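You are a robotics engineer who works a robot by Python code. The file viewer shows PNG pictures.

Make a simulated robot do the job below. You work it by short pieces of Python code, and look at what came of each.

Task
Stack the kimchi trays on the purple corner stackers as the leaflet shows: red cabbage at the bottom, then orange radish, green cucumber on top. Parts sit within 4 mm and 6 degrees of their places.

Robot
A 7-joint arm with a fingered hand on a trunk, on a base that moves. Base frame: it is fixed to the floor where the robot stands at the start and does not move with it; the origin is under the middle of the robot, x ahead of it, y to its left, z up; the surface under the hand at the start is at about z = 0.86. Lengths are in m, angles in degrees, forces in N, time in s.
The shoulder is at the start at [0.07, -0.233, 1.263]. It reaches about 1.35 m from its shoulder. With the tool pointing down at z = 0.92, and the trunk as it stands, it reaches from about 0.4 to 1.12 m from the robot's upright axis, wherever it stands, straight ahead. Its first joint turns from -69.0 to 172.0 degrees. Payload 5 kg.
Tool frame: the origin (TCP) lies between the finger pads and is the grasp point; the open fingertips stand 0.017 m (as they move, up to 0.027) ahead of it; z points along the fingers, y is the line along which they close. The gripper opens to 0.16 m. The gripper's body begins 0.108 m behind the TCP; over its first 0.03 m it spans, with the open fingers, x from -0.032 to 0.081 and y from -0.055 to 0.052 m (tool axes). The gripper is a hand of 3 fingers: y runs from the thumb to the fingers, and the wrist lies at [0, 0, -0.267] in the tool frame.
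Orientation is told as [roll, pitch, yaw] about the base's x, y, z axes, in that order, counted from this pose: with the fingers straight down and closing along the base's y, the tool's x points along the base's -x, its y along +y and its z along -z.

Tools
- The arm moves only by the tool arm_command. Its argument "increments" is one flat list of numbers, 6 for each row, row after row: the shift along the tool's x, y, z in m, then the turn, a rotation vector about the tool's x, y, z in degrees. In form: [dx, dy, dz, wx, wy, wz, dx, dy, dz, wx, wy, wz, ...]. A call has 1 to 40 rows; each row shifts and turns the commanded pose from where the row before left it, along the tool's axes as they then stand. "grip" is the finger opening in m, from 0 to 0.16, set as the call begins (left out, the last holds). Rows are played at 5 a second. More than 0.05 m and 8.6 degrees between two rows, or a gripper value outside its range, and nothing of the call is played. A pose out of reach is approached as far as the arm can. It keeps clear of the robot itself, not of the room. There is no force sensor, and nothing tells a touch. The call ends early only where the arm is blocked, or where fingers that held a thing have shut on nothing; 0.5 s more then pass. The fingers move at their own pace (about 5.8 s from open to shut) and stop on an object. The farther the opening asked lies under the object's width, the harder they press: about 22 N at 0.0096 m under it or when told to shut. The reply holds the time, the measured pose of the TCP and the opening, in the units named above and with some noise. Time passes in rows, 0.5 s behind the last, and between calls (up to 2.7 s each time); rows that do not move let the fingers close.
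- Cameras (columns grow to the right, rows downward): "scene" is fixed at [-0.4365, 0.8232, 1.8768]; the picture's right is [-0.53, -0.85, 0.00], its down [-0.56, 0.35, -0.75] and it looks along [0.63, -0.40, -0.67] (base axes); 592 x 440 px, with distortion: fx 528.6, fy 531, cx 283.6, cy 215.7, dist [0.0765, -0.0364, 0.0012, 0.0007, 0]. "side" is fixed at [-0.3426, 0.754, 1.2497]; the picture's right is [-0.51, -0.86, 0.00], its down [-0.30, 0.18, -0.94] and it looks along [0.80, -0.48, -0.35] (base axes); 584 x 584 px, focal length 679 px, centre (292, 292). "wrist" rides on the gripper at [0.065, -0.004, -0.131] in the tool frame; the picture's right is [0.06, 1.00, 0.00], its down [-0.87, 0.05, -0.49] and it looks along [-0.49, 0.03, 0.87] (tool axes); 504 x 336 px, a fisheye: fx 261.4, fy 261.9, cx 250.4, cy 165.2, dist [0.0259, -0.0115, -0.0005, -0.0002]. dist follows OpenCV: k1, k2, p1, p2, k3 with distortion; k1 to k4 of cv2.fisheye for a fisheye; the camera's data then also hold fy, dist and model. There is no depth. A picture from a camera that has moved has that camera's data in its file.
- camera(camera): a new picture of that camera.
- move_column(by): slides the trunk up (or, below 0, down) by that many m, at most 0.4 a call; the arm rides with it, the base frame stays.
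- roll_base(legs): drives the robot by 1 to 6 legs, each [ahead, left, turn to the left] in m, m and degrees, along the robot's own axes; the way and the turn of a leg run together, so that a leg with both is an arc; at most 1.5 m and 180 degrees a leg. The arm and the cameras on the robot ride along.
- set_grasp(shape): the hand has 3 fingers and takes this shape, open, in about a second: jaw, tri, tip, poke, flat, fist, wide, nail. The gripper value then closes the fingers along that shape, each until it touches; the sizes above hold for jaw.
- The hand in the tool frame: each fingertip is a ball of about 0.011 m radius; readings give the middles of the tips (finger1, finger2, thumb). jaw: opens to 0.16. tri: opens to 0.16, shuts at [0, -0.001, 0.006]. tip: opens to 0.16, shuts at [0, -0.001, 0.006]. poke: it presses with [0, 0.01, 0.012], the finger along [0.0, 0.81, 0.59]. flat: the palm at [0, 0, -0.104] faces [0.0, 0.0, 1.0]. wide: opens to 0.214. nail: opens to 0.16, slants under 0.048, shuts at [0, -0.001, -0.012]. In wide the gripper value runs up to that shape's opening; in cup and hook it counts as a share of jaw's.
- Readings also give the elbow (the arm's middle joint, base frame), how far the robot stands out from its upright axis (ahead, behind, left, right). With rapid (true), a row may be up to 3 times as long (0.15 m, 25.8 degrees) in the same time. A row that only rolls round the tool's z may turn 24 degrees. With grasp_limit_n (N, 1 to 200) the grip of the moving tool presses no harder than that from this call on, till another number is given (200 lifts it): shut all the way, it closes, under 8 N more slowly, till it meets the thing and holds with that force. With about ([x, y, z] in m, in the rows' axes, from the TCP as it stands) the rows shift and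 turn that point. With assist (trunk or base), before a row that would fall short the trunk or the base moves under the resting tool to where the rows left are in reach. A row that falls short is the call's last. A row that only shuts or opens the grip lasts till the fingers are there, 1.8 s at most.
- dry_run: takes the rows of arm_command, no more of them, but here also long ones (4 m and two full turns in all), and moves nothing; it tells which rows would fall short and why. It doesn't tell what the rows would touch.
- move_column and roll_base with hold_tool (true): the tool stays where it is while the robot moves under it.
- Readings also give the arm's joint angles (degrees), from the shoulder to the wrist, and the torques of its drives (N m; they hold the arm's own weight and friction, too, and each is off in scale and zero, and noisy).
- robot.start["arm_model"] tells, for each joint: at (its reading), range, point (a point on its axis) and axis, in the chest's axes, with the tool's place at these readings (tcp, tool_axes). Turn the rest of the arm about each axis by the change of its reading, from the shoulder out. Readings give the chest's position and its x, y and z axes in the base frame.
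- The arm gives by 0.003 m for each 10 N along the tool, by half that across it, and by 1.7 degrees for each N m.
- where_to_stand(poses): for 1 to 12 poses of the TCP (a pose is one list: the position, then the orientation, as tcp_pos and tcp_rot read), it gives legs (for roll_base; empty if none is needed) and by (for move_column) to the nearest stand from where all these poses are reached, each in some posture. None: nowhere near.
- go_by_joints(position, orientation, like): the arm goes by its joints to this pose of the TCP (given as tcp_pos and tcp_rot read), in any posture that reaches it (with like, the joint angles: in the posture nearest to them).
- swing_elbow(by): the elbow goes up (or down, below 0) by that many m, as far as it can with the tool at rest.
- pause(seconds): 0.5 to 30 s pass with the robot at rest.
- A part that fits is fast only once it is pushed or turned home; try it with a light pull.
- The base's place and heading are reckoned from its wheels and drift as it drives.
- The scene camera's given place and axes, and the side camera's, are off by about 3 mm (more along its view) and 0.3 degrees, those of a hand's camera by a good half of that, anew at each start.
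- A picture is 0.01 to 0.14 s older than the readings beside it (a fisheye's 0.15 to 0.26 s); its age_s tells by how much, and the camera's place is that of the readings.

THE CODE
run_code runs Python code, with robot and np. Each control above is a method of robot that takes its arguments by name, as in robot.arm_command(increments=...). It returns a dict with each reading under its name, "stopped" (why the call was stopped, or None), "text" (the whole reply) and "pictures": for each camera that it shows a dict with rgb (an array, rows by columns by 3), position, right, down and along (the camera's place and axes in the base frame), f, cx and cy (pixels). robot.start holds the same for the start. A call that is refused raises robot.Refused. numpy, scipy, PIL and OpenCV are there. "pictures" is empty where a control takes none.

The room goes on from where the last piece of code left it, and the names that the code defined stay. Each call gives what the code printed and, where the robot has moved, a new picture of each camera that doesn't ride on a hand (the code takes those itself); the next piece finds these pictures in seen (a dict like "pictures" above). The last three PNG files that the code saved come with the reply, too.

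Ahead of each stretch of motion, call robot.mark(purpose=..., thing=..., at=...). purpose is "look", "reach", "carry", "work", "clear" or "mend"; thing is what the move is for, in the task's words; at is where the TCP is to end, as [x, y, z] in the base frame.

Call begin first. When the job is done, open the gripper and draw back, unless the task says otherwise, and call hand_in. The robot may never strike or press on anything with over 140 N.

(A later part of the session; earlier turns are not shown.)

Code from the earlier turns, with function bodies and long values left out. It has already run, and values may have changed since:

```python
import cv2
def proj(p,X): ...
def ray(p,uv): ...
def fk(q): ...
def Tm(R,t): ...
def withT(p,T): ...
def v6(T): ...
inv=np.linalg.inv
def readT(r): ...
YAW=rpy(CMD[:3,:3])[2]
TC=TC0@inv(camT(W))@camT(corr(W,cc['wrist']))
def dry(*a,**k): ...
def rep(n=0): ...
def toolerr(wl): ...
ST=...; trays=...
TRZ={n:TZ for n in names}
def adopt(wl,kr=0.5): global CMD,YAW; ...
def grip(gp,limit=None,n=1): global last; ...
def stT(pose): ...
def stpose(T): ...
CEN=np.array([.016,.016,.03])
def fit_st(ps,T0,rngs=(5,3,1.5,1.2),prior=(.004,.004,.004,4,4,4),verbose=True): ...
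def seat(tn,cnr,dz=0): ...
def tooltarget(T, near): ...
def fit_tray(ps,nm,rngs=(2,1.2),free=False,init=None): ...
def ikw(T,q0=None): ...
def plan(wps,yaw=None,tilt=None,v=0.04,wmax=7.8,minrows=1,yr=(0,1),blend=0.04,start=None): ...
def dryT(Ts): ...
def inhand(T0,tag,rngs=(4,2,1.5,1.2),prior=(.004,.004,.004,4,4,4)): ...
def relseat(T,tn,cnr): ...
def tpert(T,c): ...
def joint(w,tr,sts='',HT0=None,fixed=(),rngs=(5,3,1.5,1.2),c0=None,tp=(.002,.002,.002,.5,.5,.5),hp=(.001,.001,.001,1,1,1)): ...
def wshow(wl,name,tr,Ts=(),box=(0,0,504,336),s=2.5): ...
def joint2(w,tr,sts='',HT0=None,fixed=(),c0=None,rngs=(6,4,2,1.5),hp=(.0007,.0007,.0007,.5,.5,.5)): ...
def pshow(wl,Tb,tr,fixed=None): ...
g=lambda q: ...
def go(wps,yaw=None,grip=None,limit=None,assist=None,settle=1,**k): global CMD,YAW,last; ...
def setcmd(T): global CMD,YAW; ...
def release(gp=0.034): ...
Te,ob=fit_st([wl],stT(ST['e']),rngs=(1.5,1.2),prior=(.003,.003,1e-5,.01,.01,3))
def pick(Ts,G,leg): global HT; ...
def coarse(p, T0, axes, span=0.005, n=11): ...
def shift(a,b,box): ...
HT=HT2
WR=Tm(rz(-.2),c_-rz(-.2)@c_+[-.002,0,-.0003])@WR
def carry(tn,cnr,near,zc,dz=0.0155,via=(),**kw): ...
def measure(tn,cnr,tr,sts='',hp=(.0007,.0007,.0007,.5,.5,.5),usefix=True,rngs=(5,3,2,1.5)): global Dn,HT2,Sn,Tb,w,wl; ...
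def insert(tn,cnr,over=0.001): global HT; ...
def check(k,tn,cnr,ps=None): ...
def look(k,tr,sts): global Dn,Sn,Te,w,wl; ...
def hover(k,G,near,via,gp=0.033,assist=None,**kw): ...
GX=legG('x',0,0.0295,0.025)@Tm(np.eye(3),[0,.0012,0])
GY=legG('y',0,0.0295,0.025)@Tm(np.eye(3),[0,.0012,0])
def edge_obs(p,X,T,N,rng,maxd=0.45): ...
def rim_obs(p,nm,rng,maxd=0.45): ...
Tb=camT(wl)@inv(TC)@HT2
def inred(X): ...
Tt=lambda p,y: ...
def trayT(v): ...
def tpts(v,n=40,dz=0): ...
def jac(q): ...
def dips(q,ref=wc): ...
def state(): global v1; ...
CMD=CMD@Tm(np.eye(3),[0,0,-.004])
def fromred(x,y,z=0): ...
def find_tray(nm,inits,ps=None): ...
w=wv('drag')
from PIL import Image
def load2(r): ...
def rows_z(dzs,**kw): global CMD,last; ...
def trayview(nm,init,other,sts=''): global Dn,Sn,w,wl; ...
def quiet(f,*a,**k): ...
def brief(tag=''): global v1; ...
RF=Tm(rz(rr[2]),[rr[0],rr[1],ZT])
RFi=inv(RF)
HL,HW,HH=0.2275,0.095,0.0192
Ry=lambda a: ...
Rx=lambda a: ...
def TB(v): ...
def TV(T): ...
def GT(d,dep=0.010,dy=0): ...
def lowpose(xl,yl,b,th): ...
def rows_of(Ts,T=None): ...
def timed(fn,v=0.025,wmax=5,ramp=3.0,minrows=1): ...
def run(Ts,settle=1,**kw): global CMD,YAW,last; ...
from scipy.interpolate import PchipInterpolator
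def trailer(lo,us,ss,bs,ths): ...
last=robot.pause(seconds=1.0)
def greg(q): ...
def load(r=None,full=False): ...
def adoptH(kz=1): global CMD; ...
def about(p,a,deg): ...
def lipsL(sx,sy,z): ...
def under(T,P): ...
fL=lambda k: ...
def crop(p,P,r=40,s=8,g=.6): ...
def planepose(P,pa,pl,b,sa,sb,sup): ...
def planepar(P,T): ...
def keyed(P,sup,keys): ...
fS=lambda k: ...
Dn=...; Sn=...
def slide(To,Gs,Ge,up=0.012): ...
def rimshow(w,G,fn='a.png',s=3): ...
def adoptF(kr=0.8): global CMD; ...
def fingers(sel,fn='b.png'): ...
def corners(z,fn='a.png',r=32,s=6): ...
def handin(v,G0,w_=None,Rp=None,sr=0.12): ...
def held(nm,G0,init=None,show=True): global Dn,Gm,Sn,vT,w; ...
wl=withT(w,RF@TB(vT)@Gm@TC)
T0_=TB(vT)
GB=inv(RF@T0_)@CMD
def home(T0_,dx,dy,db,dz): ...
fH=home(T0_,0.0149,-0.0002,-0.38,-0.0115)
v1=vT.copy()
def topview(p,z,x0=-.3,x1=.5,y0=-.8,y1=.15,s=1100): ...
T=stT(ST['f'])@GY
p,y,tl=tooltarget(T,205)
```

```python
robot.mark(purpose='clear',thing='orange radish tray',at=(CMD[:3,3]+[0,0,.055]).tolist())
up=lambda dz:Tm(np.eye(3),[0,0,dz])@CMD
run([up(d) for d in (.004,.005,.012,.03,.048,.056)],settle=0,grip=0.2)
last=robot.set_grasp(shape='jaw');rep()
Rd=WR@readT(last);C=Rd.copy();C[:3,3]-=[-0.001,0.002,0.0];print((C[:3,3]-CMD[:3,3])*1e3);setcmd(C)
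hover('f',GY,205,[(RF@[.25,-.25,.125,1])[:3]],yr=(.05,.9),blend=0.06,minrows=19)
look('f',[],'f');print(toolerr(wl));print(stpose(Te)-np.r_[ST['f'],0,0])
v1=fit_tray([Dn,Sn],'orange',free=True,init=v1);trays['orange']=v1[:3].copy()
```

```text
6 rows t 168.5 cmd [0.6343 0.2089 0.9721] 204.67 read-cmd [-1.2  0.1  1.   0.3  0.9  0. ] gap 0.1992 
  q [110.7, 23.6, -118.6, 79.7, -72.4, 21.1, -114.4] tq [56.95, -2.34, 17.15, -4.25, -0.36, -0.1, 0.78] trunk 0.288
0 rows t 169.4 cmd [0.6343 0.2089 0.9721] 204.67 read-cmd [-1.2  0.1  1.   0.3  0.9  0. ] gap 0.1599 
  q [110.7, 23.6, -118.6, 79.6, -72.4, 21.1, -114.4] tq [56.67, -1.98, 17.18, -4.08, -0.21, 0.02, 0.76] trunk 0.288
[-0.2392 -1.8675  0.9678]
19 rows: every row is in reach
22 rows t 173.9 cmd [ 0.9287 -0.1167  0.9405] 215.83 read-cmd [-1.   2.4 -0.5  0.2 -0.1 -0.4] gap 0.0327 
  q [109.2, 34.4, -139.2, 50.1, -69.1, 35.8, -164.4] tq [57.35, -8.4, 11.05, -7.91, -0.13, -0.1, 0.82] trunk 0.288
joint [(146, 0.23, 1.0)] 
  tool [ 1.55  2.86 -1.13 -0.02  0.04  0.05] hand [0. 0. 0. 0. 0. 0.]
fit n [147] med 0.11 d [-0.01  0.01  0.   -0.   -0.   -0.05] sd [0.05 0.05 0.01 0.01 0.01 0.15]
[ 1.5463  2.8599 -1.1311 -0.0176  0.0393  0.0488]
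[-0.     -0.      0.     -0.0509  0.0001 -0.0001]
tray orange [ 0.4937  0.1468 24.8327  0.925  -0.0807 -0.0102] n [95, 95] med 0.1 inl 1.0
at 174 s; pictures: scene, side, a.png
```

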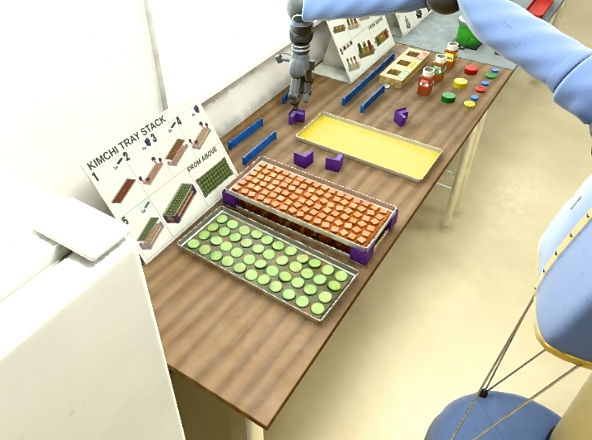

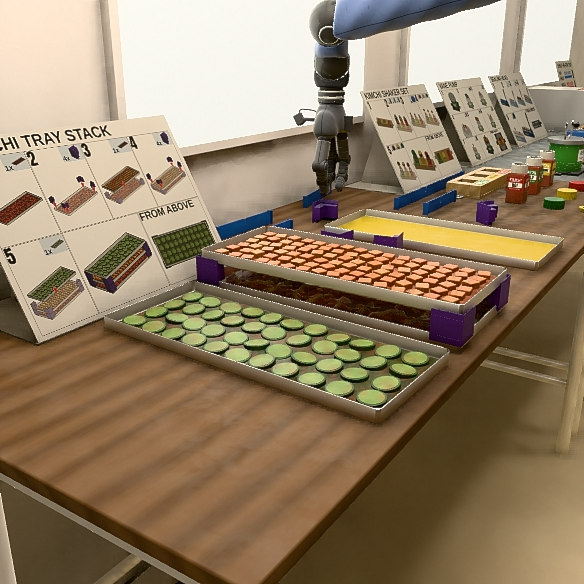

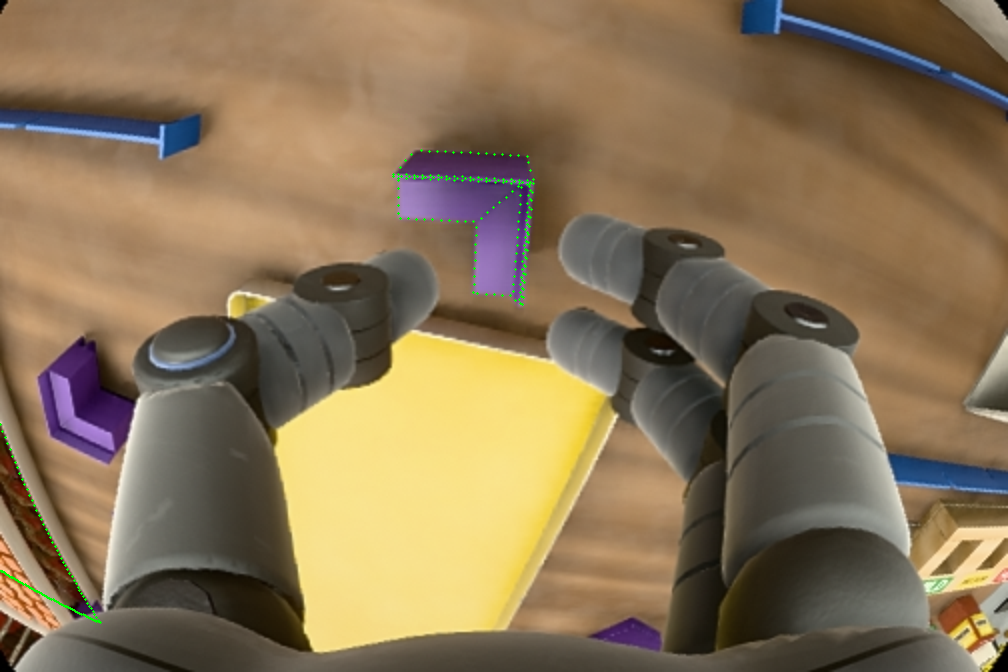

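```python
TRZ['orange']=0.9247
adopt(wl,0.3);im=pick(Te,GY,'y');print(v6(GY@HT))
assert 0.013<last['finger_gap']<0.02
CMD[:3,3]-=[0.001,0.002,0]
carry('orange','FR',205,0.965)
measure('orange','FR',['orange'],'a',hp=(.001,)*3+(1,)*3)
```

```text
adopt [ 1.55  2.86 -1.13 -0.02  0.04  0.05]
6 rows t 175.6 cmd [ 0.9287 -0.1167  0.8885] 215.78 read-cmd [-4.3 -0.4 -0.1  0.1 -0.  -0.3] gap 0.0327 
  q [106.0, 35.5, -138.0, 51.2, -66.0, 33.5, -162.6] tq [57.16, -7.35, 11.75, -7.42, -0.17, -0.05, 0.78] trunk 0.288
1 rows t 176.5 cmd [ 0.9287 -0.1167  0.8885] 215.78 read-cmd [-4.3 -0.2 -0.1  0.1 -0.  -0.3] gap 0.016 
  q [106.0, 35.5, -138.0, 51.2, -66.0, 33.4, -162.5] tq [57.59, -7.41, 11.66, -7.42, -0.32, -0.02, 0.78] trunk 0.288
None [[0.0147, 0.019, 0.0059], [-0.0144, 0.0175, 0.0063], [0.0001, -0.0183, 0.0042]]
fit n [188] med 0.18 d [-1.29 -1.35  1.14  0.46 -1.24 -0.5 ] sd [0.04 0.06 0.17 0.1  0.28 0.13]
[-0.7714 -0.9705  0.6699  0.4556 -1.2408 -0.4974]
13 rows: every row is in reach
16 rows t 179.8 cmd [0.714  0.1493 0.9611] 205.33 read-cmd [-1.1  1.4 -0.2 -0.  -0.1 -0.5] gap 0.016 
  q [110.7, 25.5, -123.7, 72.9, -72.6, 23.4, -124.0] tq [57.45, -2.8, 16.05, -5.41, -0.24, 0.05, 0.71] trunk 0.288
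joint [(90, 0.26, 1.0), (2, 1.81, 0.5), (150, 0.67, 0.97), (48, 0.54, 0.83), (20, 0.47, 1.0)] 
  tool [ 1.06 -0.28  0.16 -0.18 -0.38 -0.4 ] hand [-0. -0. -0.  0. -0.  0.]
joint [(90, 0.27, 1.0), (2, 1.87, 0.5), (147, 0.33, 0.99), (45, 0.49, 0.87), (21, 0.27, 1.0)] 
  tool [ 1.06 -0.24  0.23 -0.22 -0.38 -0.4 ] hand [-0.12  0.01 -0.12  0.6  -0.65 -0.05]
slot err mm: corner [-0.8 -0.6 15.5] x-end [-0.8 -0.9 15.7] y-end [-0.5 -0.6 15.8] yaw,tilt [-0.4  0.3 -0.3]
at 180 s; pictures: scene, side, a.png
```

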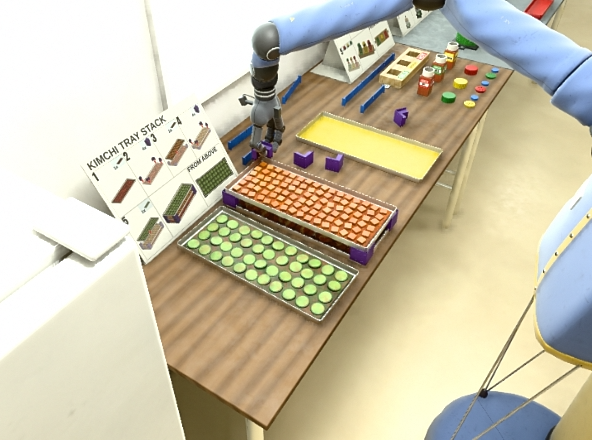

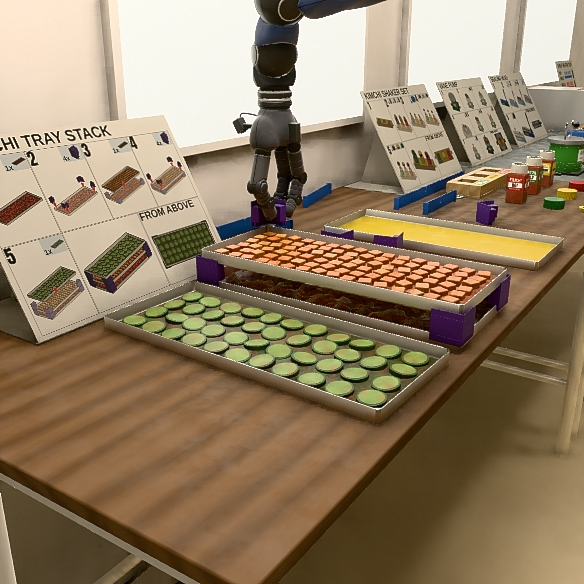

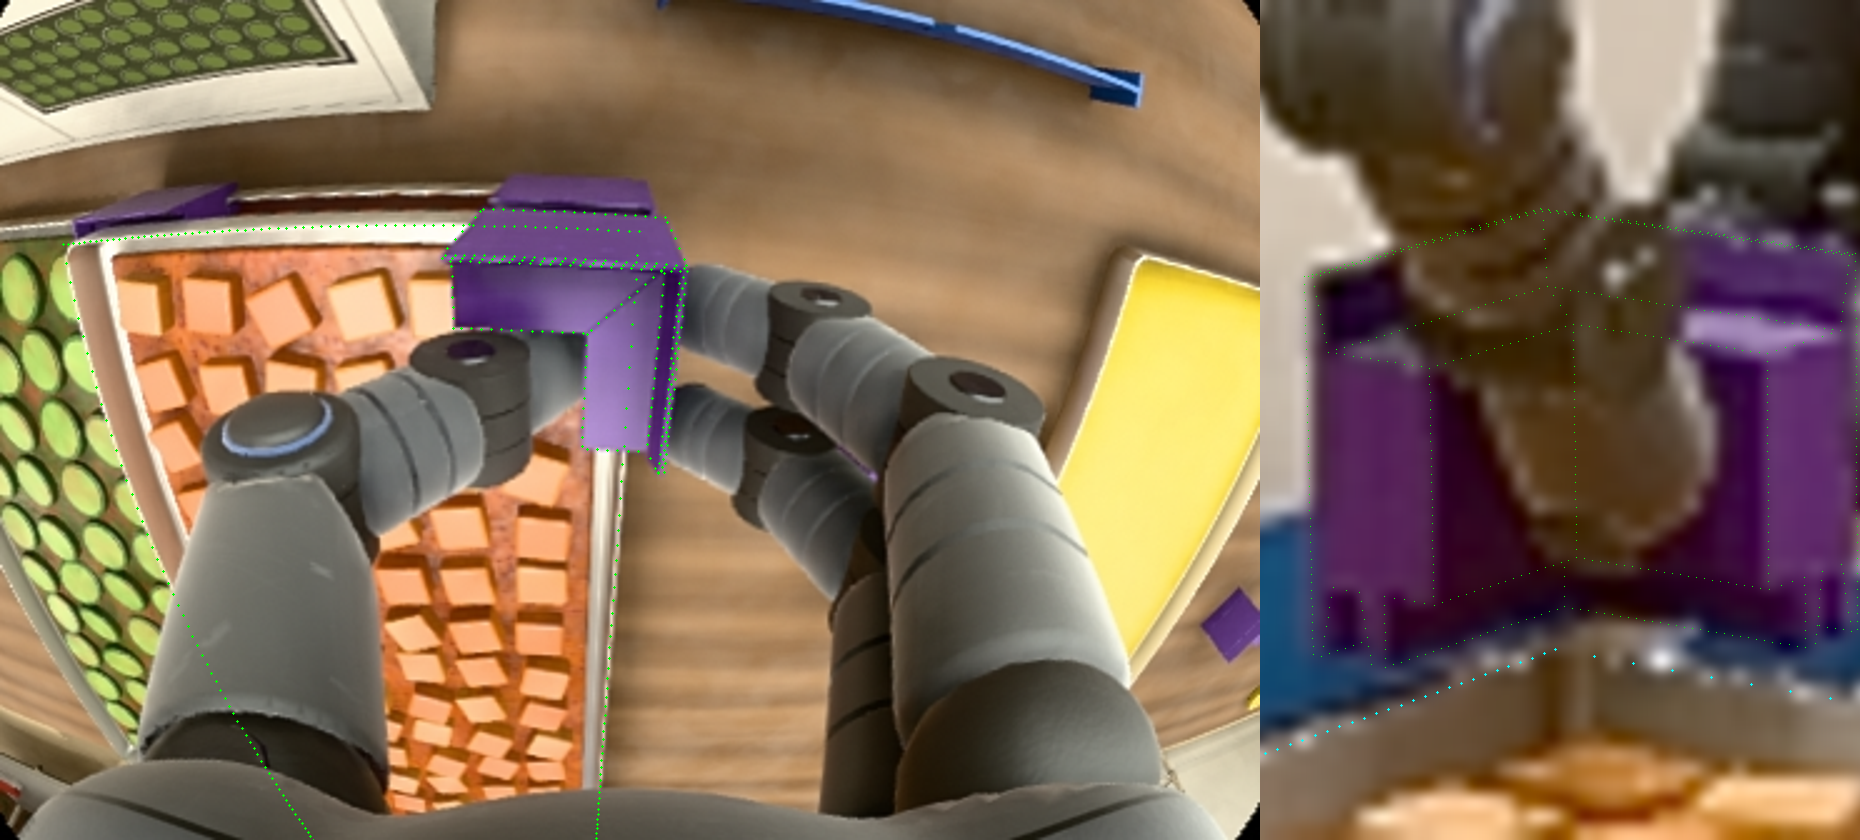

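```python
def cross(tn,cnr):
    Tf,ob=fit_st([Dn,Sn],Tb,rngs=(1.5,1.2),prior=(.003,.003,.002,.5,.5,.5),verbose=False);print('fixed only',[len(o[0]) for o in ob],end=' ');relseat(Tf,tn,cnr)
    return np.linalg.norm((Tf@np.r_[CEN,1]-Tb@np.r_[CEN,1])[:2])*1e3
e_=cross('orange','FR');Tf,ob=fit_st([wl],seat('red','FR'),rngs=(2,1.5,1.2),prior=(.002,.002,.0002,.2,.2,1));relseat(Tf,'red','FR')
if e_<1.5:
    insert('orange','FR',0.0008);measure('orange','FR',['orange'],'',hp=(.001,)*3+(1,)*3);cross('orange','FR');print(load())
```

```text
fixed only [45, 21] slot err mm: corner [-0.7 -0.6 15.6] x-end [-0.7 -0.8 15.9] y-end [-0.5 -0.6 15.9] yaw,tilt [-0.3  0.4 -0.4]
fit n [41] med 0.11 d [ 0.87 -1.16 -0.   -0.13  0.02 -0.06] sd [0.15 0.09 0.2  0.19 0.2  0.34]
slot err mm: corner [ 0.9 -1.2  0. ] x-end [ 0.9 -1.3  0. ] y-end [ 0.9 -1.2 -0.1] yaw,tilt [-0.1 -0.1  0. ]
adopt [ 1.06 -0.24  0.23 -0.22 -0.38 -0.4 ]
7 rows t 181.3 cmd [0.714  0.1494 0.9448] 205.38 read-cmd [-3.1  1.1  1.9  0.3  0.6  0.3] gap 0.0161 
  q [109.9, 25.4, -123.9, 73.3, -71.8, 22.4, -124.0] tq [56.53, -3.23, 16.2, -4.15, -0.16, 0.03, 0.76] trunk 0.288
joint [(90, 0.27, 1.0), (138, 0.33, 0.97), (32, 0.48, 0.81), (14, 0.98, 0.79)] 
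  tool [-0.13  0.62  1.72 -0.12  0.17  0.34] hand [ 0.  0.  0. -0. -0.  0.]
joint [(90, 0.26, 1.0), (139, 0.31, 1.0), (34, 0.46, 0.88), (13, 0.97, 0.85)] 
  tool [-0.14  0.51  1.3   0.01  0.23  0.34] hand [ 0.04  0.03  0.29 -0.38  0.03  0.02]
slot err mm: corner [ 0.8 -0.2  0.8] x-end [0.8 0.1 0.8] y-end [ 0.5 -0.2  0.7] yaw,tilt [ 0.4 -0.2 -0.1]
fixed only [35, 14] slot err mm: corner [-0.3 -0.6  0.7] x-end [-0.3 -0.3  0.6] y-end [-0.6 -0.6  0.6] yaw,tilt [ 0.5 -0.1  0.2]
[-0.81  0.36 -1.28  0.1  -0.26  0.  ]
at 181 s; pictures: scene, side, a.png
```

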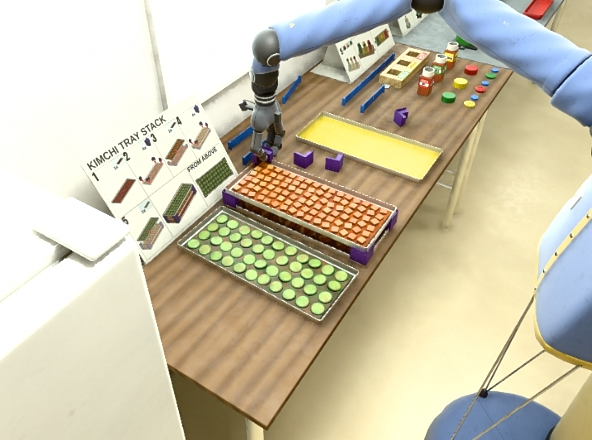

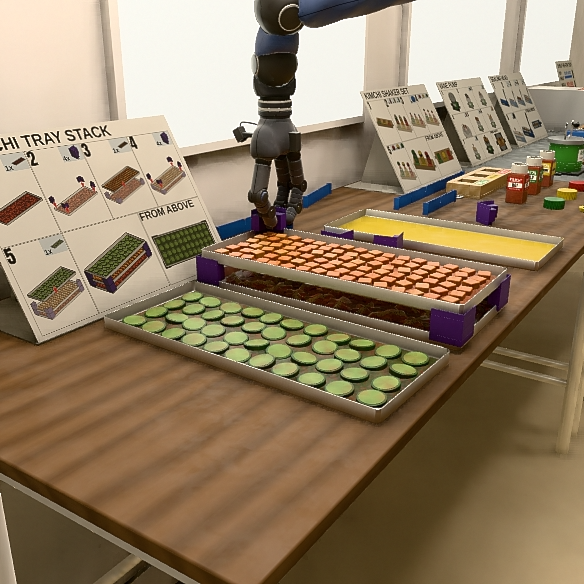

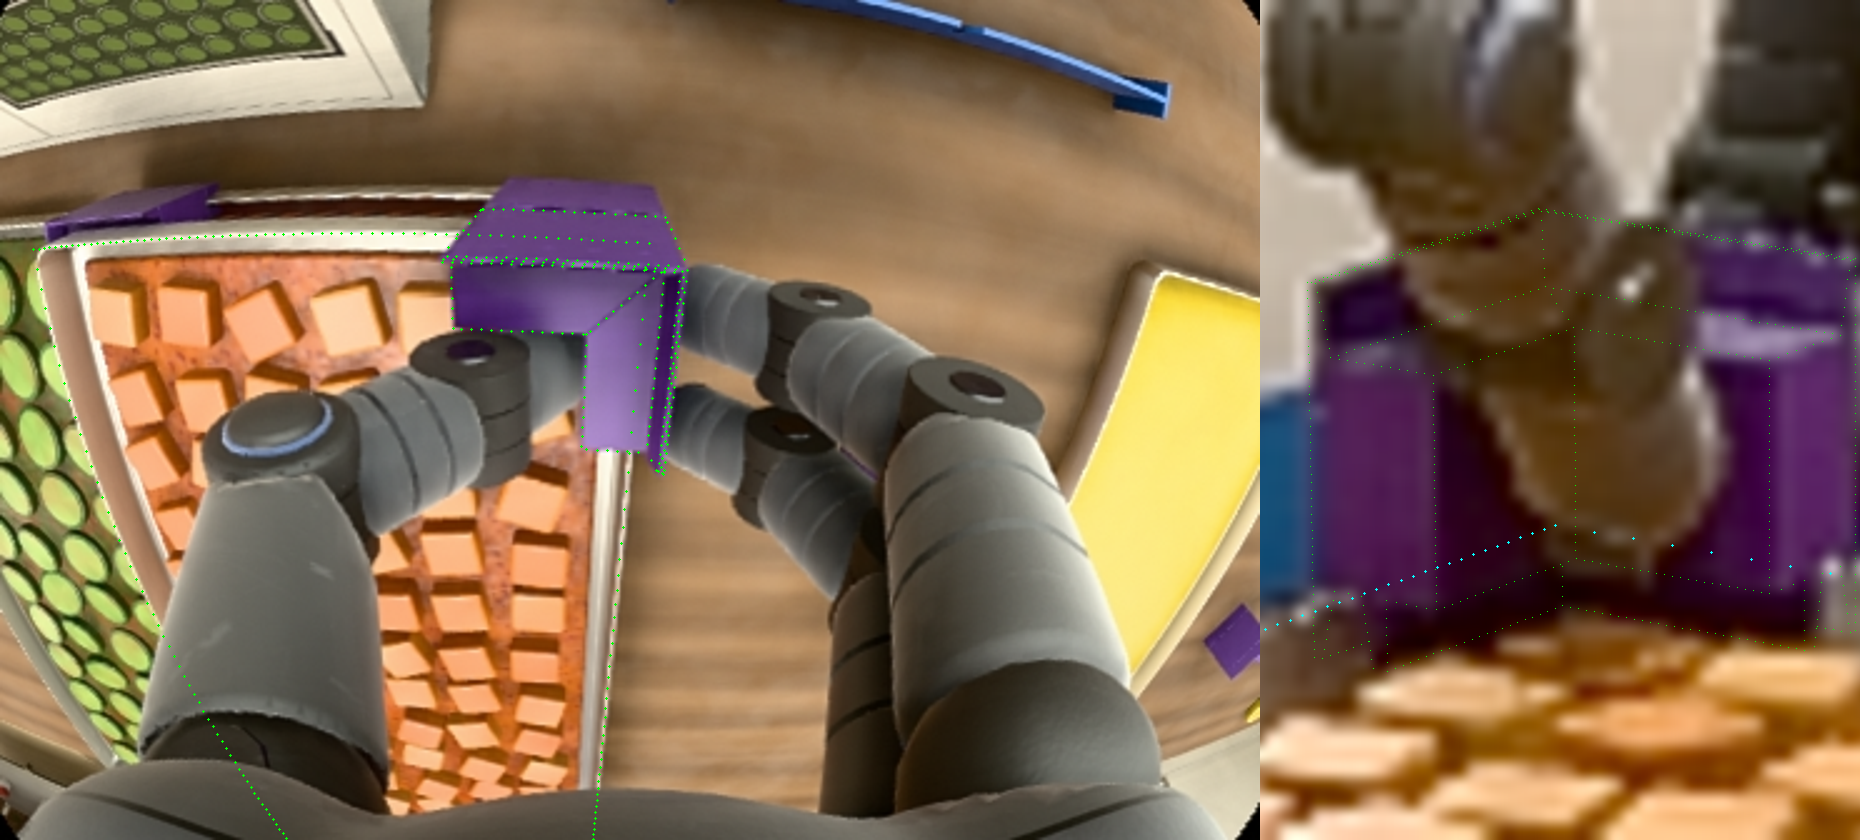

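```python
TRZ['orange']=0.925;ST['f']=stpose(seat('orange','FR'))
p,y,tl=tooltarget(stT(ST['g'])@GX,-9)
kw=dict(yr=(.1,.97),blend=0.025,wmax=8.4)
ok=dry([CMD[:3,3]+[0,0,0.065],p+[0,0,.052]],y,tilt=tl,**kw)
if ok:
    release(0.030);hover('g',GX,-9,[CMD[:3,3]+[0,0,0.065]],**kw)
    look('g',[],'g');print(toolerr(wl));check('f','orange','FR')
```

```text
30 rows: every row is in reach
1 rows t 182.5 cmd [0.714  0.1494 0.9448] 205.38 read-cmd [-2.5  1.1  0.8  0.3  0.6  0.3] gap 0.0303 
  q [109.8, 25.4, -123.8, 73.3, -71.8, 22.4, -124.0] tq [57.77, -3.7, 16.18, -5.22, -0.35, 0.05, 0.72] trunk 0.288
None [[0.0155, 0.0249, 0.0065], [-0.0153, 0.0251, 0.0064], [0.0, -0.0269, 0.0041]]
30 rows: every row is in reach
33 rows t 189.2 cmd [ 0.7181 -0.4033  0.9405] -8.67 read-cmd [-1.9  2.6 -2.3  0.4  0.2  0.4] gap 0.0336 
  q [130.4, 76.7, -134.1, 96.8, -84.4, 7.9, 60.7] tq [25.89, -31.16, 19.92, 0.79, -0.33, -0.05, 0.8] trunk 0.288
joint [(124, 0.52, 0.98)] 
  tool [ 2.74  3.64 -3.65  0.85 -0.06  0.23] hand [0. 0. 0. 0. 0. 0.]
fit n [124] med 0.2 d [ 0.02  0.04  0.    0.    0.   -0.12] sd [0.07 0.07 0.01 0.01 0.01 0.19]
[ 2.7374  3.6367 -3.6461  0.8478 -0.0567  0.2258]
f FR [67, 31] slot err mm: corner [ 0.1 -0.1  0.4] x-end [ 0.1 -0.1  0.1] y-end [ 0.2 -0.1  0.2] yaw,tilt [-0.1 -0.3  0.4]
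at 189 s; pictures: scene, side, a.png
```

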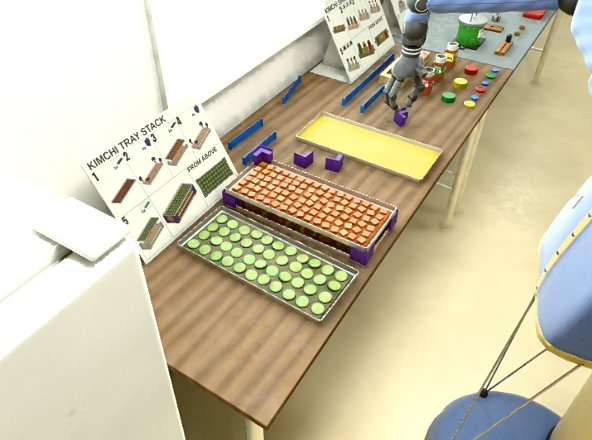

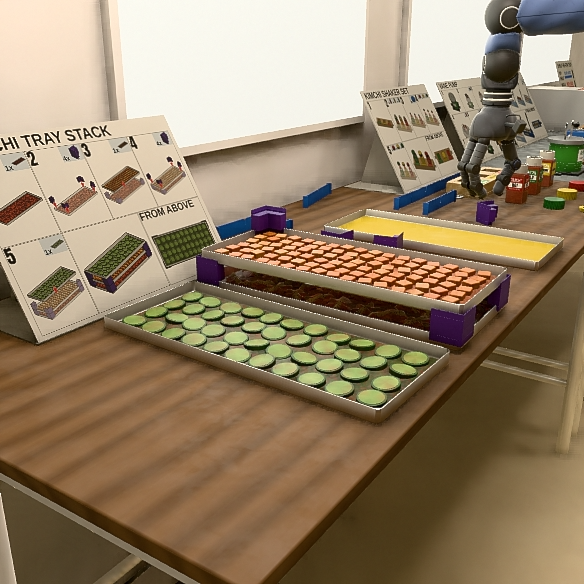

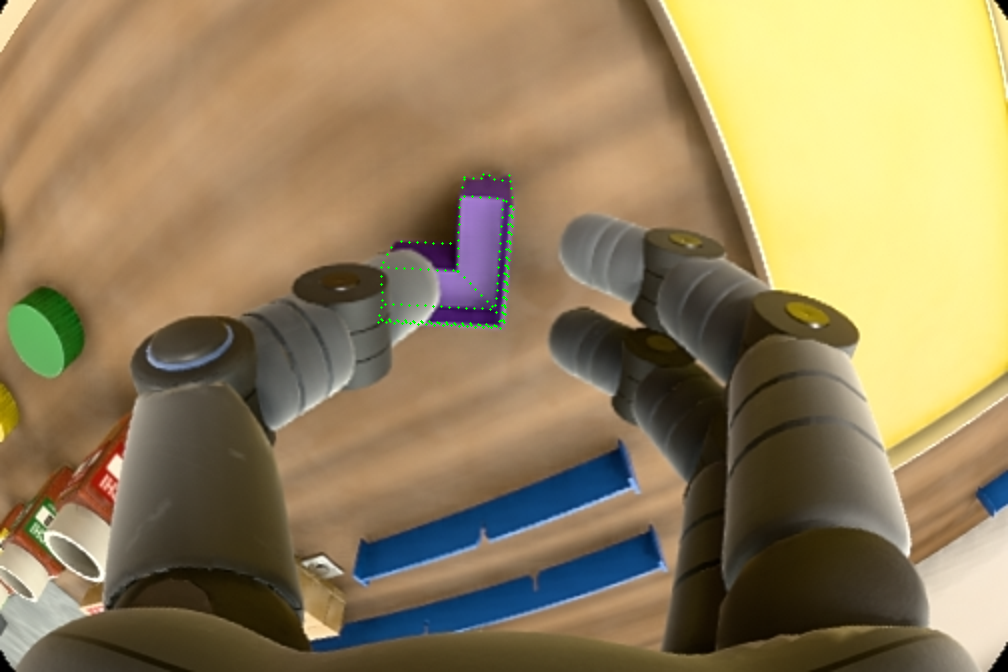

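```python
adopt(wl,0.3);im=pick(Te,GX,'x');print(v6(GX@HT))
assert 0.013<last['finger_gap']<0.02
CMD[:3,3]-=[0.002,0.003,-0.003]
carry('orange','FL',25,0.955,via=[(RF@[.10,-.13,.145,1])[:3]])
measure('orange','FL',['orange','green'],'f',hp=(.001,)*3+(1,)*3);e_=cross('orange','FL');print(e_)
```

```text
adopt [ 2.74  3.64 -3.65  0.85 -0.06  0.23]
5 rows t 190.6 cmd [ 0.7181 -0.4033  0.8885] -8.78 read-cmd [-5.7  0.3 -0.2  0.2  0.5 -0.1] gap 0.0336 
  q [125.6, 77.2, -134.2, 96.9, -80.1, 6.3, 61.4] tq [26.51, -27.31, 19.81, 0.91, -0.23, -0.03, 0.74] trunk 0.288
1 rows t 191.6 cmd [ 0.7181 -0.4033  0.8885] -8.78 read-cmd [-5.5  0.3 -0.1  0.2  0.5 -0.1] gap 0.0171 
  q [125.7, 77.3, -134.2, 96.9, -80.1, 6.3, 61.4] tq [26.61, -27.32, 19.6, 0.88, -0.37, 0.07, 0.8] trunk 0.288
None [[0.0148, 0.0179, 0.0065], [-0.0148, 0.0171, 0.0054], [0.001, -0.0184, 0.004]]
fit n [142] med 0.2 d [-0.5   0.57 -0.07  0.37  0.64 -1.7 ] sd [0.15 0.07 0.25 0.25 0.25 0.17]
[-1.2993  1.2508  0.0093  0.3698  0.6419 -1.6965]
23 rows: every row is in reach
26 rows t 197.1 cmd [0.6381 0.3145 0.9628] 26.53 read-cmd [-0.8  2.5 -0.6  0.1  0.5  0.1] gap 0.0166 
  q [109.0, 9.7, -125.3, 61.8, -69.7, 32.2, 60.9] tq [62.04, 2.04, 14.13, -6.64, -0.33, -0.01, 0.78] trunk 0.288
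joint [(41, 0.52, 1.0), (58, 0.28, 1.0), (147, 0.43, 1.0), (140, 0.5, 0.96), (24, 0.73, 0.96), (4, 0.75, 0.75)] 
  tool [-1.5   2.8  -0.53  0.3   0.13  0.19] hand [-0. -0.  0.  0. -0.  0.]
joint [(41, 0.52, 1.0), (58, 0.27, 1.0), (149, 0.42, 1.0), (140, 0.34, 1.0), (23, 0.46, 0.96), (5, 0.79, 0.8)] 
  tool [-1.43  2.84 -0.58  0.28  0.16  0.18] hand [-0.09 -0.12  0.27  0.31 -0.52  0.6 ]
slot err mm: corner [ 0.4 -3.5 15. ] x-end [ 0.4 -3.  15.4] y-end [-0.1 -3.5 15. ] yaw,tilt [ 0.8 -0.  -0.6]
fixed only [25, 4] slot err mm: corner [ 1.2 -3.6 14.9] x-end [ 1.1 -3.  15.4] y-end [ 0.6 -3.6 14.8] yaw,tilt [ 0.8 -0.1 -0.8]
0.6174449979900656
at 197 s; pictures: scene, side, a.png
```

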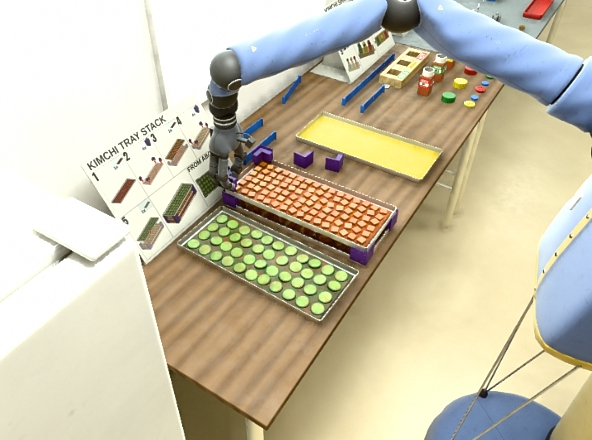

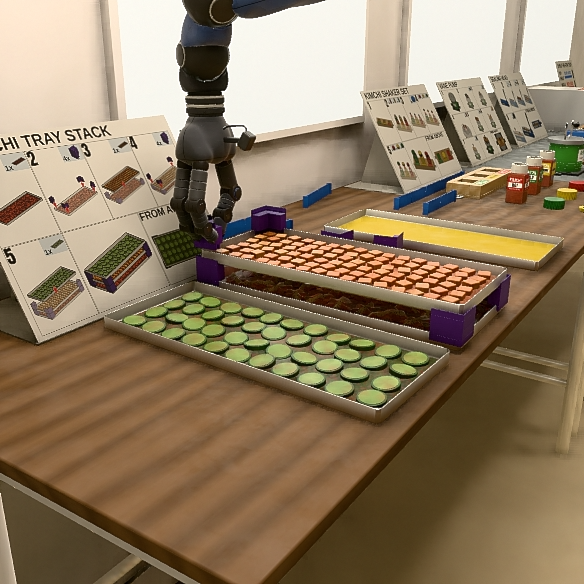

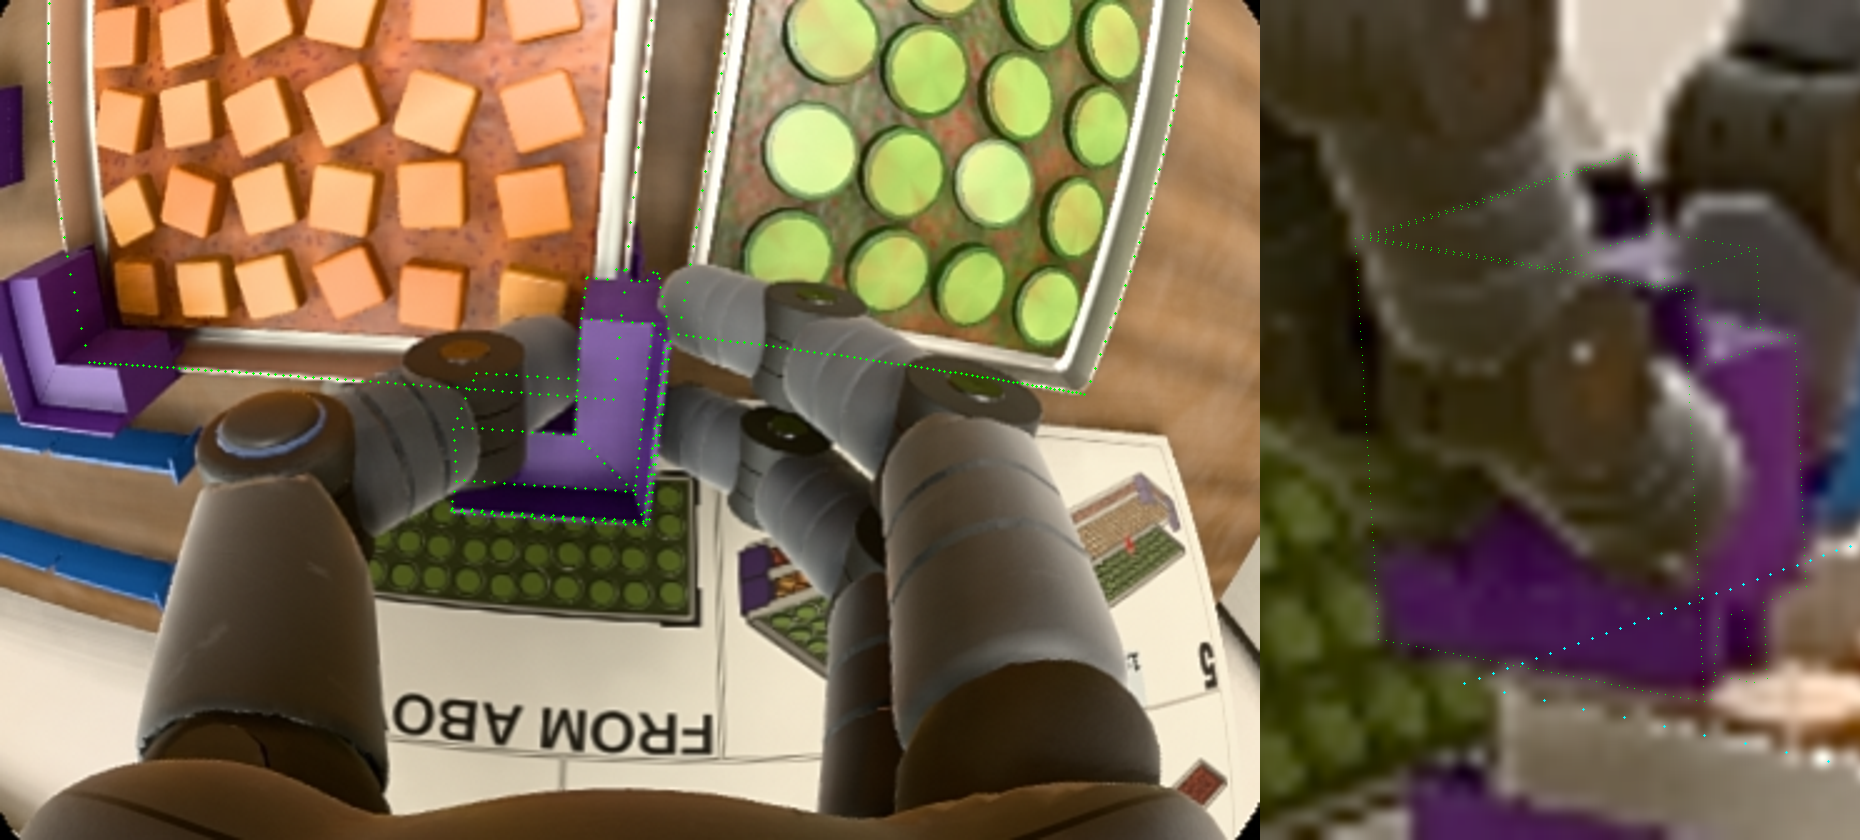

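```python
insert('orange','FL',0.0008);measure('orange','FL',['orange','green'],'f',hp=(.001,)*3+(1,)*3);cross('orange','FL');print(load())
```

```text
adopt [-1.43  2.84 -0.58  0.28  0.16  0.18]
7 rows t 198.8 cmd [0.6381 0.3145 0.9461] 25.94 read-cmd [-0.8 -1.9  0.7 -0.2  0.1  0. ] gap 0.0166 
  q [108.1, 10.3, -124.8, 62.9, -68.9, 30.2, 62.2] tq [59.74, 0.86, 13.69, -6.17, -0.18, 0.14, 0.74] trunk 0.288
joint [(34, 0.53, 1.0), (59, 0.24, 1.0), (126, 0.61, 0.9), (141, 0.5, 0.97), (18, 0.5, 1.0), (5, 0.49, 1.0)] 
  tool [-0.12 -0.65  0.98 -0.05 -0.06  0.22] hand [-0. -0.  0.  0.  0. -0.]
joint [(34, 0.53, 1.0), (59, 0.23, 1.0), (126, 0.59, 0.95), (141, 0.34, 0.99), (16, 0.43, 1.0), (5, 0.48, 1.0)] 
  tool [-0.11 -0.65  1.   -0.06 -0.06  0.22] hand [ 0.03 -0.04  0.53  0.43  0.39  0.01]
slot err mm: corner [0.2 0.7 0.7] x-end [0.2 0.8 0.4] y-end [0.  0.7 1.1] yaw,tilt [0.2 0.5 0.4]
fixed only [17, 5] slot err mm: corner [0.1 0.8 0.3] x-end [0.1 0.9 0. ] y-end [-0.   0.8  0.6] yaw,tilt [0.2 0.4 0.4]
[-0.46 -0.82 -1.65  0.16 -0.21  0.01]
at 199 s; pictures: scene, side, a.png
```

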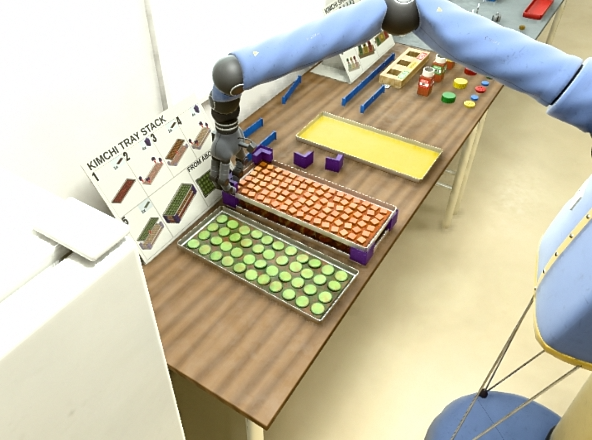

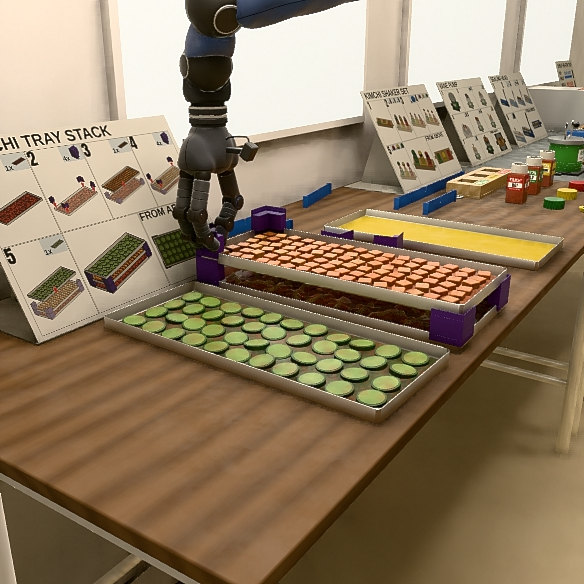

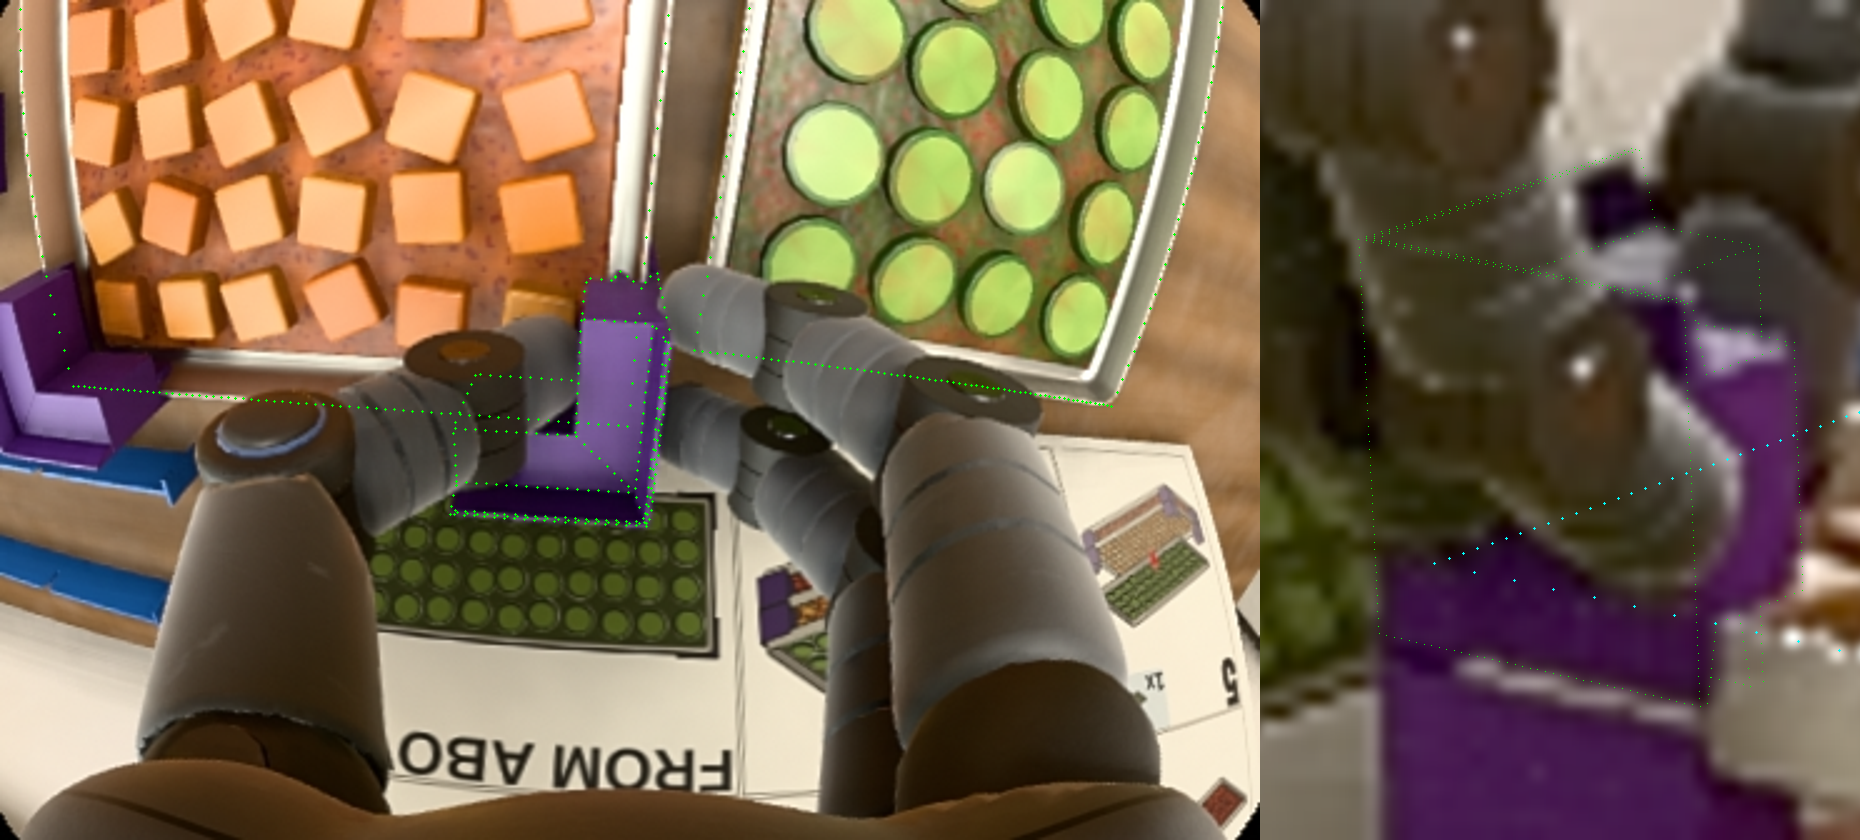

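```python
ST['g']=stpose(seat('orange','FL'))
release(0.030);hover('a',GX,110,[CMD[:3,3]+[0,0,0.062],(RF@[.13,-.18,.137,1])[:3]],yr=(.14,.9),blend=0.03)
look('a',['orange'],'acf');print(toolerr(wl));check('g','orange','FL');check('f','orange','FR')
```

```text
1 rows t 199.9 cmd [0.6381 0.3145 0.9461] 25.94 read-cmd [ 0.2  0.1 -0.2 -0.2  0.2  0.1] gap 0.0303 
  q [108.0, 10.2, -124.9, 62.7, -68.9, 30.2, 62.1] tq [61.73, 2.19, 14.11, -6.26, -0.19, -0.05, 0.77] trunk 0.288
None [[0.0153, 0.0255, 0.0065], [-0.0149, 0.0256, 0.0053], [-0.0011, -0.0265, 0.0044]]
16 rows: every row is in reach
19 rows t 203.8 cmd [0.6996 0.0034 0.9405] 109.58 read-cmd [-0.8 -1.5  0.7 -0.   0.4 -0. ] gap 0.0339 
  q [116.6, 39.6, -129.9, 89.8, -68.0, 20.1, -27.2] tq [50.03, -9.55, 17.02, -3.87, -0.3, 0.03, 0.78] trunk 0.288
joint [(25, 1.16, 0.64), (120, 0.42, 1.0), (177, 0.4, 0.98), (57, 0.42, 0.91)] 
  tool [ 0.17 -1.87  0.11  0.06  1.1   0.31] hand [0. 0. 0. 0. 0. 0.]
fit n [120] med 0.11 d [ 0.14  0.13  0.   -0.   -0.   -0.52] sd [0.06 0.07 0.01 0.01 0.01 0.2 ]
[ 0.172  -1.8653  0.1063  0.0557  1.1044  0.3107]
g FL [46, 22] slot err mm: corner [-1.1  2.  -0.2] x-end [-1.1  2.1 -0.4] y-end [-1.2  2.  -0.1] yaw,tilt [0.2 0.1 0.3]
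f FR [66, 31] slot err mm: corner [-0.  -0.2  0.4] x-end [-0.  -0.2  0.1] y-end [-0.1 -0.2  0.2] yaw,tilt [ 0.  -0.4  0.5]
at 204 s; pictures: scene, side, a.png
```

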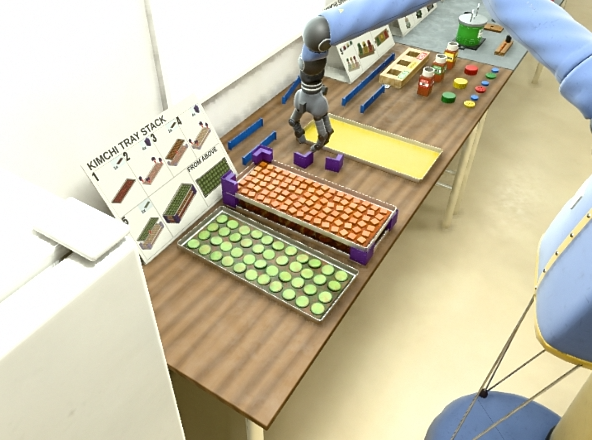

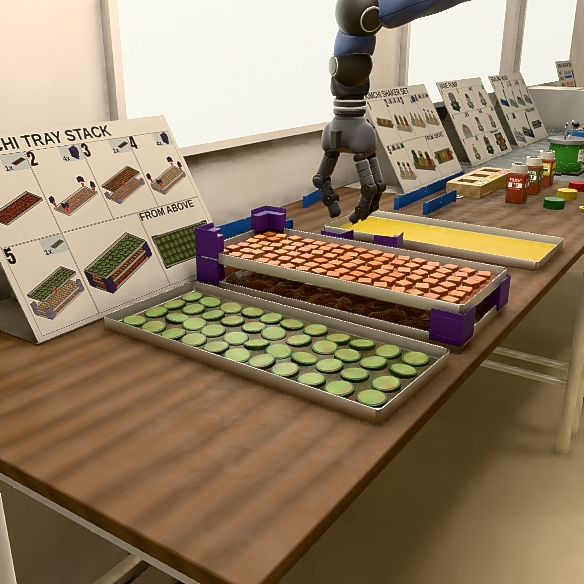

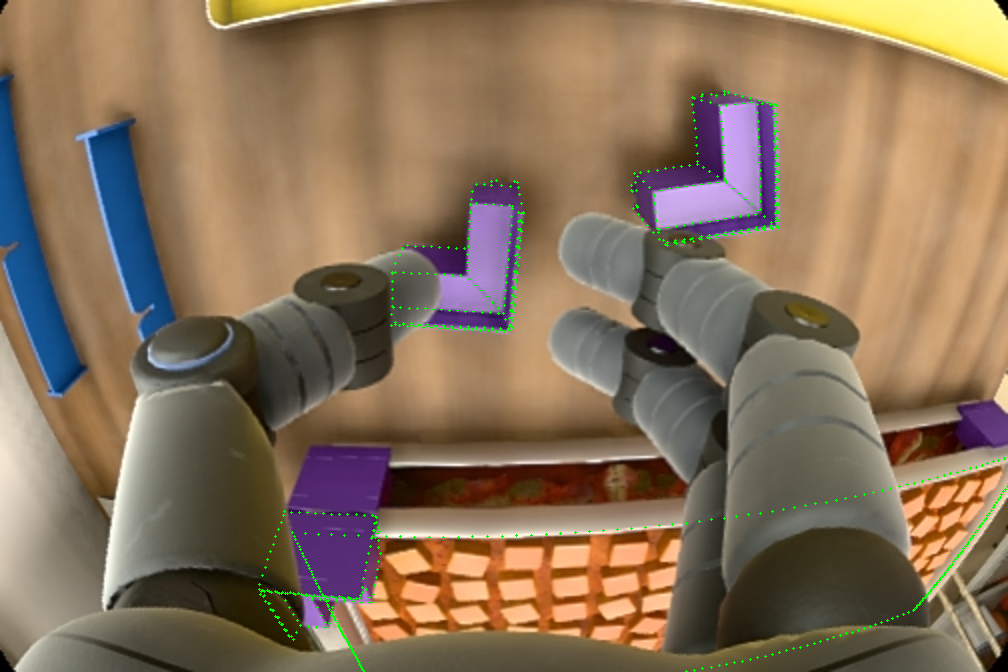

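```python
wt_=withT(w,TC)
def onx(uv,x):
    d=ray(wt_,np.array(uv,float));d=np.ravel(d)[-3:];o=np.array(wt_['position']);return o+d*(x-o[0])/d[0]
for nm,uv,x in(('dip',(342,121),.026),('dip outer',(361,124),.026),('pip',(403,157),.028),('tip',(298,124),.015)): print(nm,onx(uv,x).round(4))
Tg=Te@GX;Lc=inv(Tg)@stT(ST['c'])
print([(Lc@[x,y,z,1])[:3].round(4).tolist() for x,y,z in((0,.046,.045),(.018,.046,.0365),(0.003,.046,.0365))])
```

```text
dip [ 0.026   0.0444 -0.0136]
dip outer [ 0.026   0.0544 -0.0152]
pip [ 0.028   0.0563 -0.0541]
tip [0.015  0.0268 0.0071]
[[0.0093, 0.059, -0.0145], [0.0266, 0.0542, -0.006], [0.0122, 0.0582, -0.006]]
at 204 s; pictures: none, as the robot has not moved
```

```python
adopt(wl,0.3)
Tg=Te@GX@Tm(np.eye(3),[0,-0.0013,0]);p,y,tl=tooltarget(Tg,YAW)
go([p+Te[:3,0]*0.003+[0,0,0.024],p],y,tilt=tl,v=0.016,yr=(0,.5),settle=0,grip=0.027)
grip(0.006,7)
w,HT,im=inhand(inv(GX),'grip',rngs=(3,2,1.5,1.2),prior=(.003,.003,.001,2,2,2));print(v6(GX@HT))
assert 0.013<last['finger_gap']<0.02
carry('orange','NL',115,0.982)
measure('orange','NL',['orange','green'],'',hp=(.001,)*3+(1,)*3);e_=cross('orange','NL');print(e_)
```

```text
adopt [ 0.17 -1.87  0.11  0.06  1.1   0.31]
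6 rows t 205.5 cmd [0.7008 0.0038 0.8885] 109.06 read-cmd [-2.6  0.3  1.4 -0.3 -0.  -0.3] gap 0.027 
  q [110.7, 40.3, -126.5, 88.7, -68.0, 15.7, -26.9] tq [50.87, -7.22, 17.66, -3.14, -0.28, -0.06, 0.79] trunk 0.288
1 rows t 206.8 cmd [0.7008 0.0038 0.8885] 109.06 read-cmd [-2.5  0.1  1.5 -0.3 -0.  -0.3] gap 0.0167 
  q [110.8, 40.3, -126.5, 88.8, -68.0, 15.7, -27.0] tq [50.98, -7.14, 17.87, -2.31, -0.35, -0.04, 0.76] trunk 0.288
None [[0.015, 0.0172, 0.0063], [-0.0151, 0.017, 0.0061], [-0.0002, -0.0181, 0.0042]]
fit n [141] med 0.19 d [ 0.04  0.06  0.63  0.2  -0.17 -0.45] sd [0.13 0.06 0.23 0.24 0.23 0.14]
[ 0.0024  0.2918  0.5275  0.1975 -0.1653 -0.4548]
16 rows: every row is in reach
19 rows t 210.9 cmd [0.2613 0.116  0.9619] 115.29 read-cmd [-1.9  0.4 -1.1 -0.1  0.1 -0. ] gap 0.0167 
  q [114.5, 23.5, -109.8, 128.4, -68.6, 11.8, 23.3] tq [42.44, 0.23, 15.99, -1.33, -0.19, 0.02, 0.75] trunk 0.288
joint [(44, 0.42, 0.98), (74, 0.47, 0.97), (121, 0.83, 0.95), (64, 0.7, 0.84), (24, 0.5, 0.88)] 
  tool [-1.34 -0.61 -1.04 -0.1   0.07  0.16] hand [-0. -0.  0.  0. -0. -0.]
joint [(44, 0.49, 0.98), (72, 0.49, 1.0), (115, 0.43, 0.98), (65, 0.71, 0.94), (24, 0.39, 0.96)] 
  tool [-1.32 -0.63 -0.93 -0.11  0.07  0.16] hand [-0.19 -0.17 -0.19  0.92 -0.08 -0.12]
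slot err mm: corner [-0.1 -1.3 14.2] x-end [-0.1 -1.2 14.3] y-end [-0.1 -1.3 14.7] yaw,tilt [ 0.   0.8 -0.1]
fixed only [67, 22] slot err mm: corner [-0.3 -0.9 13.8] x-end [-0.3 -0.6 12.6] y-end [-0.5 -0.9 14.5] yaw,tilt [0.4 1.  1.7]
0.8618164606362583
at 211 s; pictures: scene, side, a.png
```

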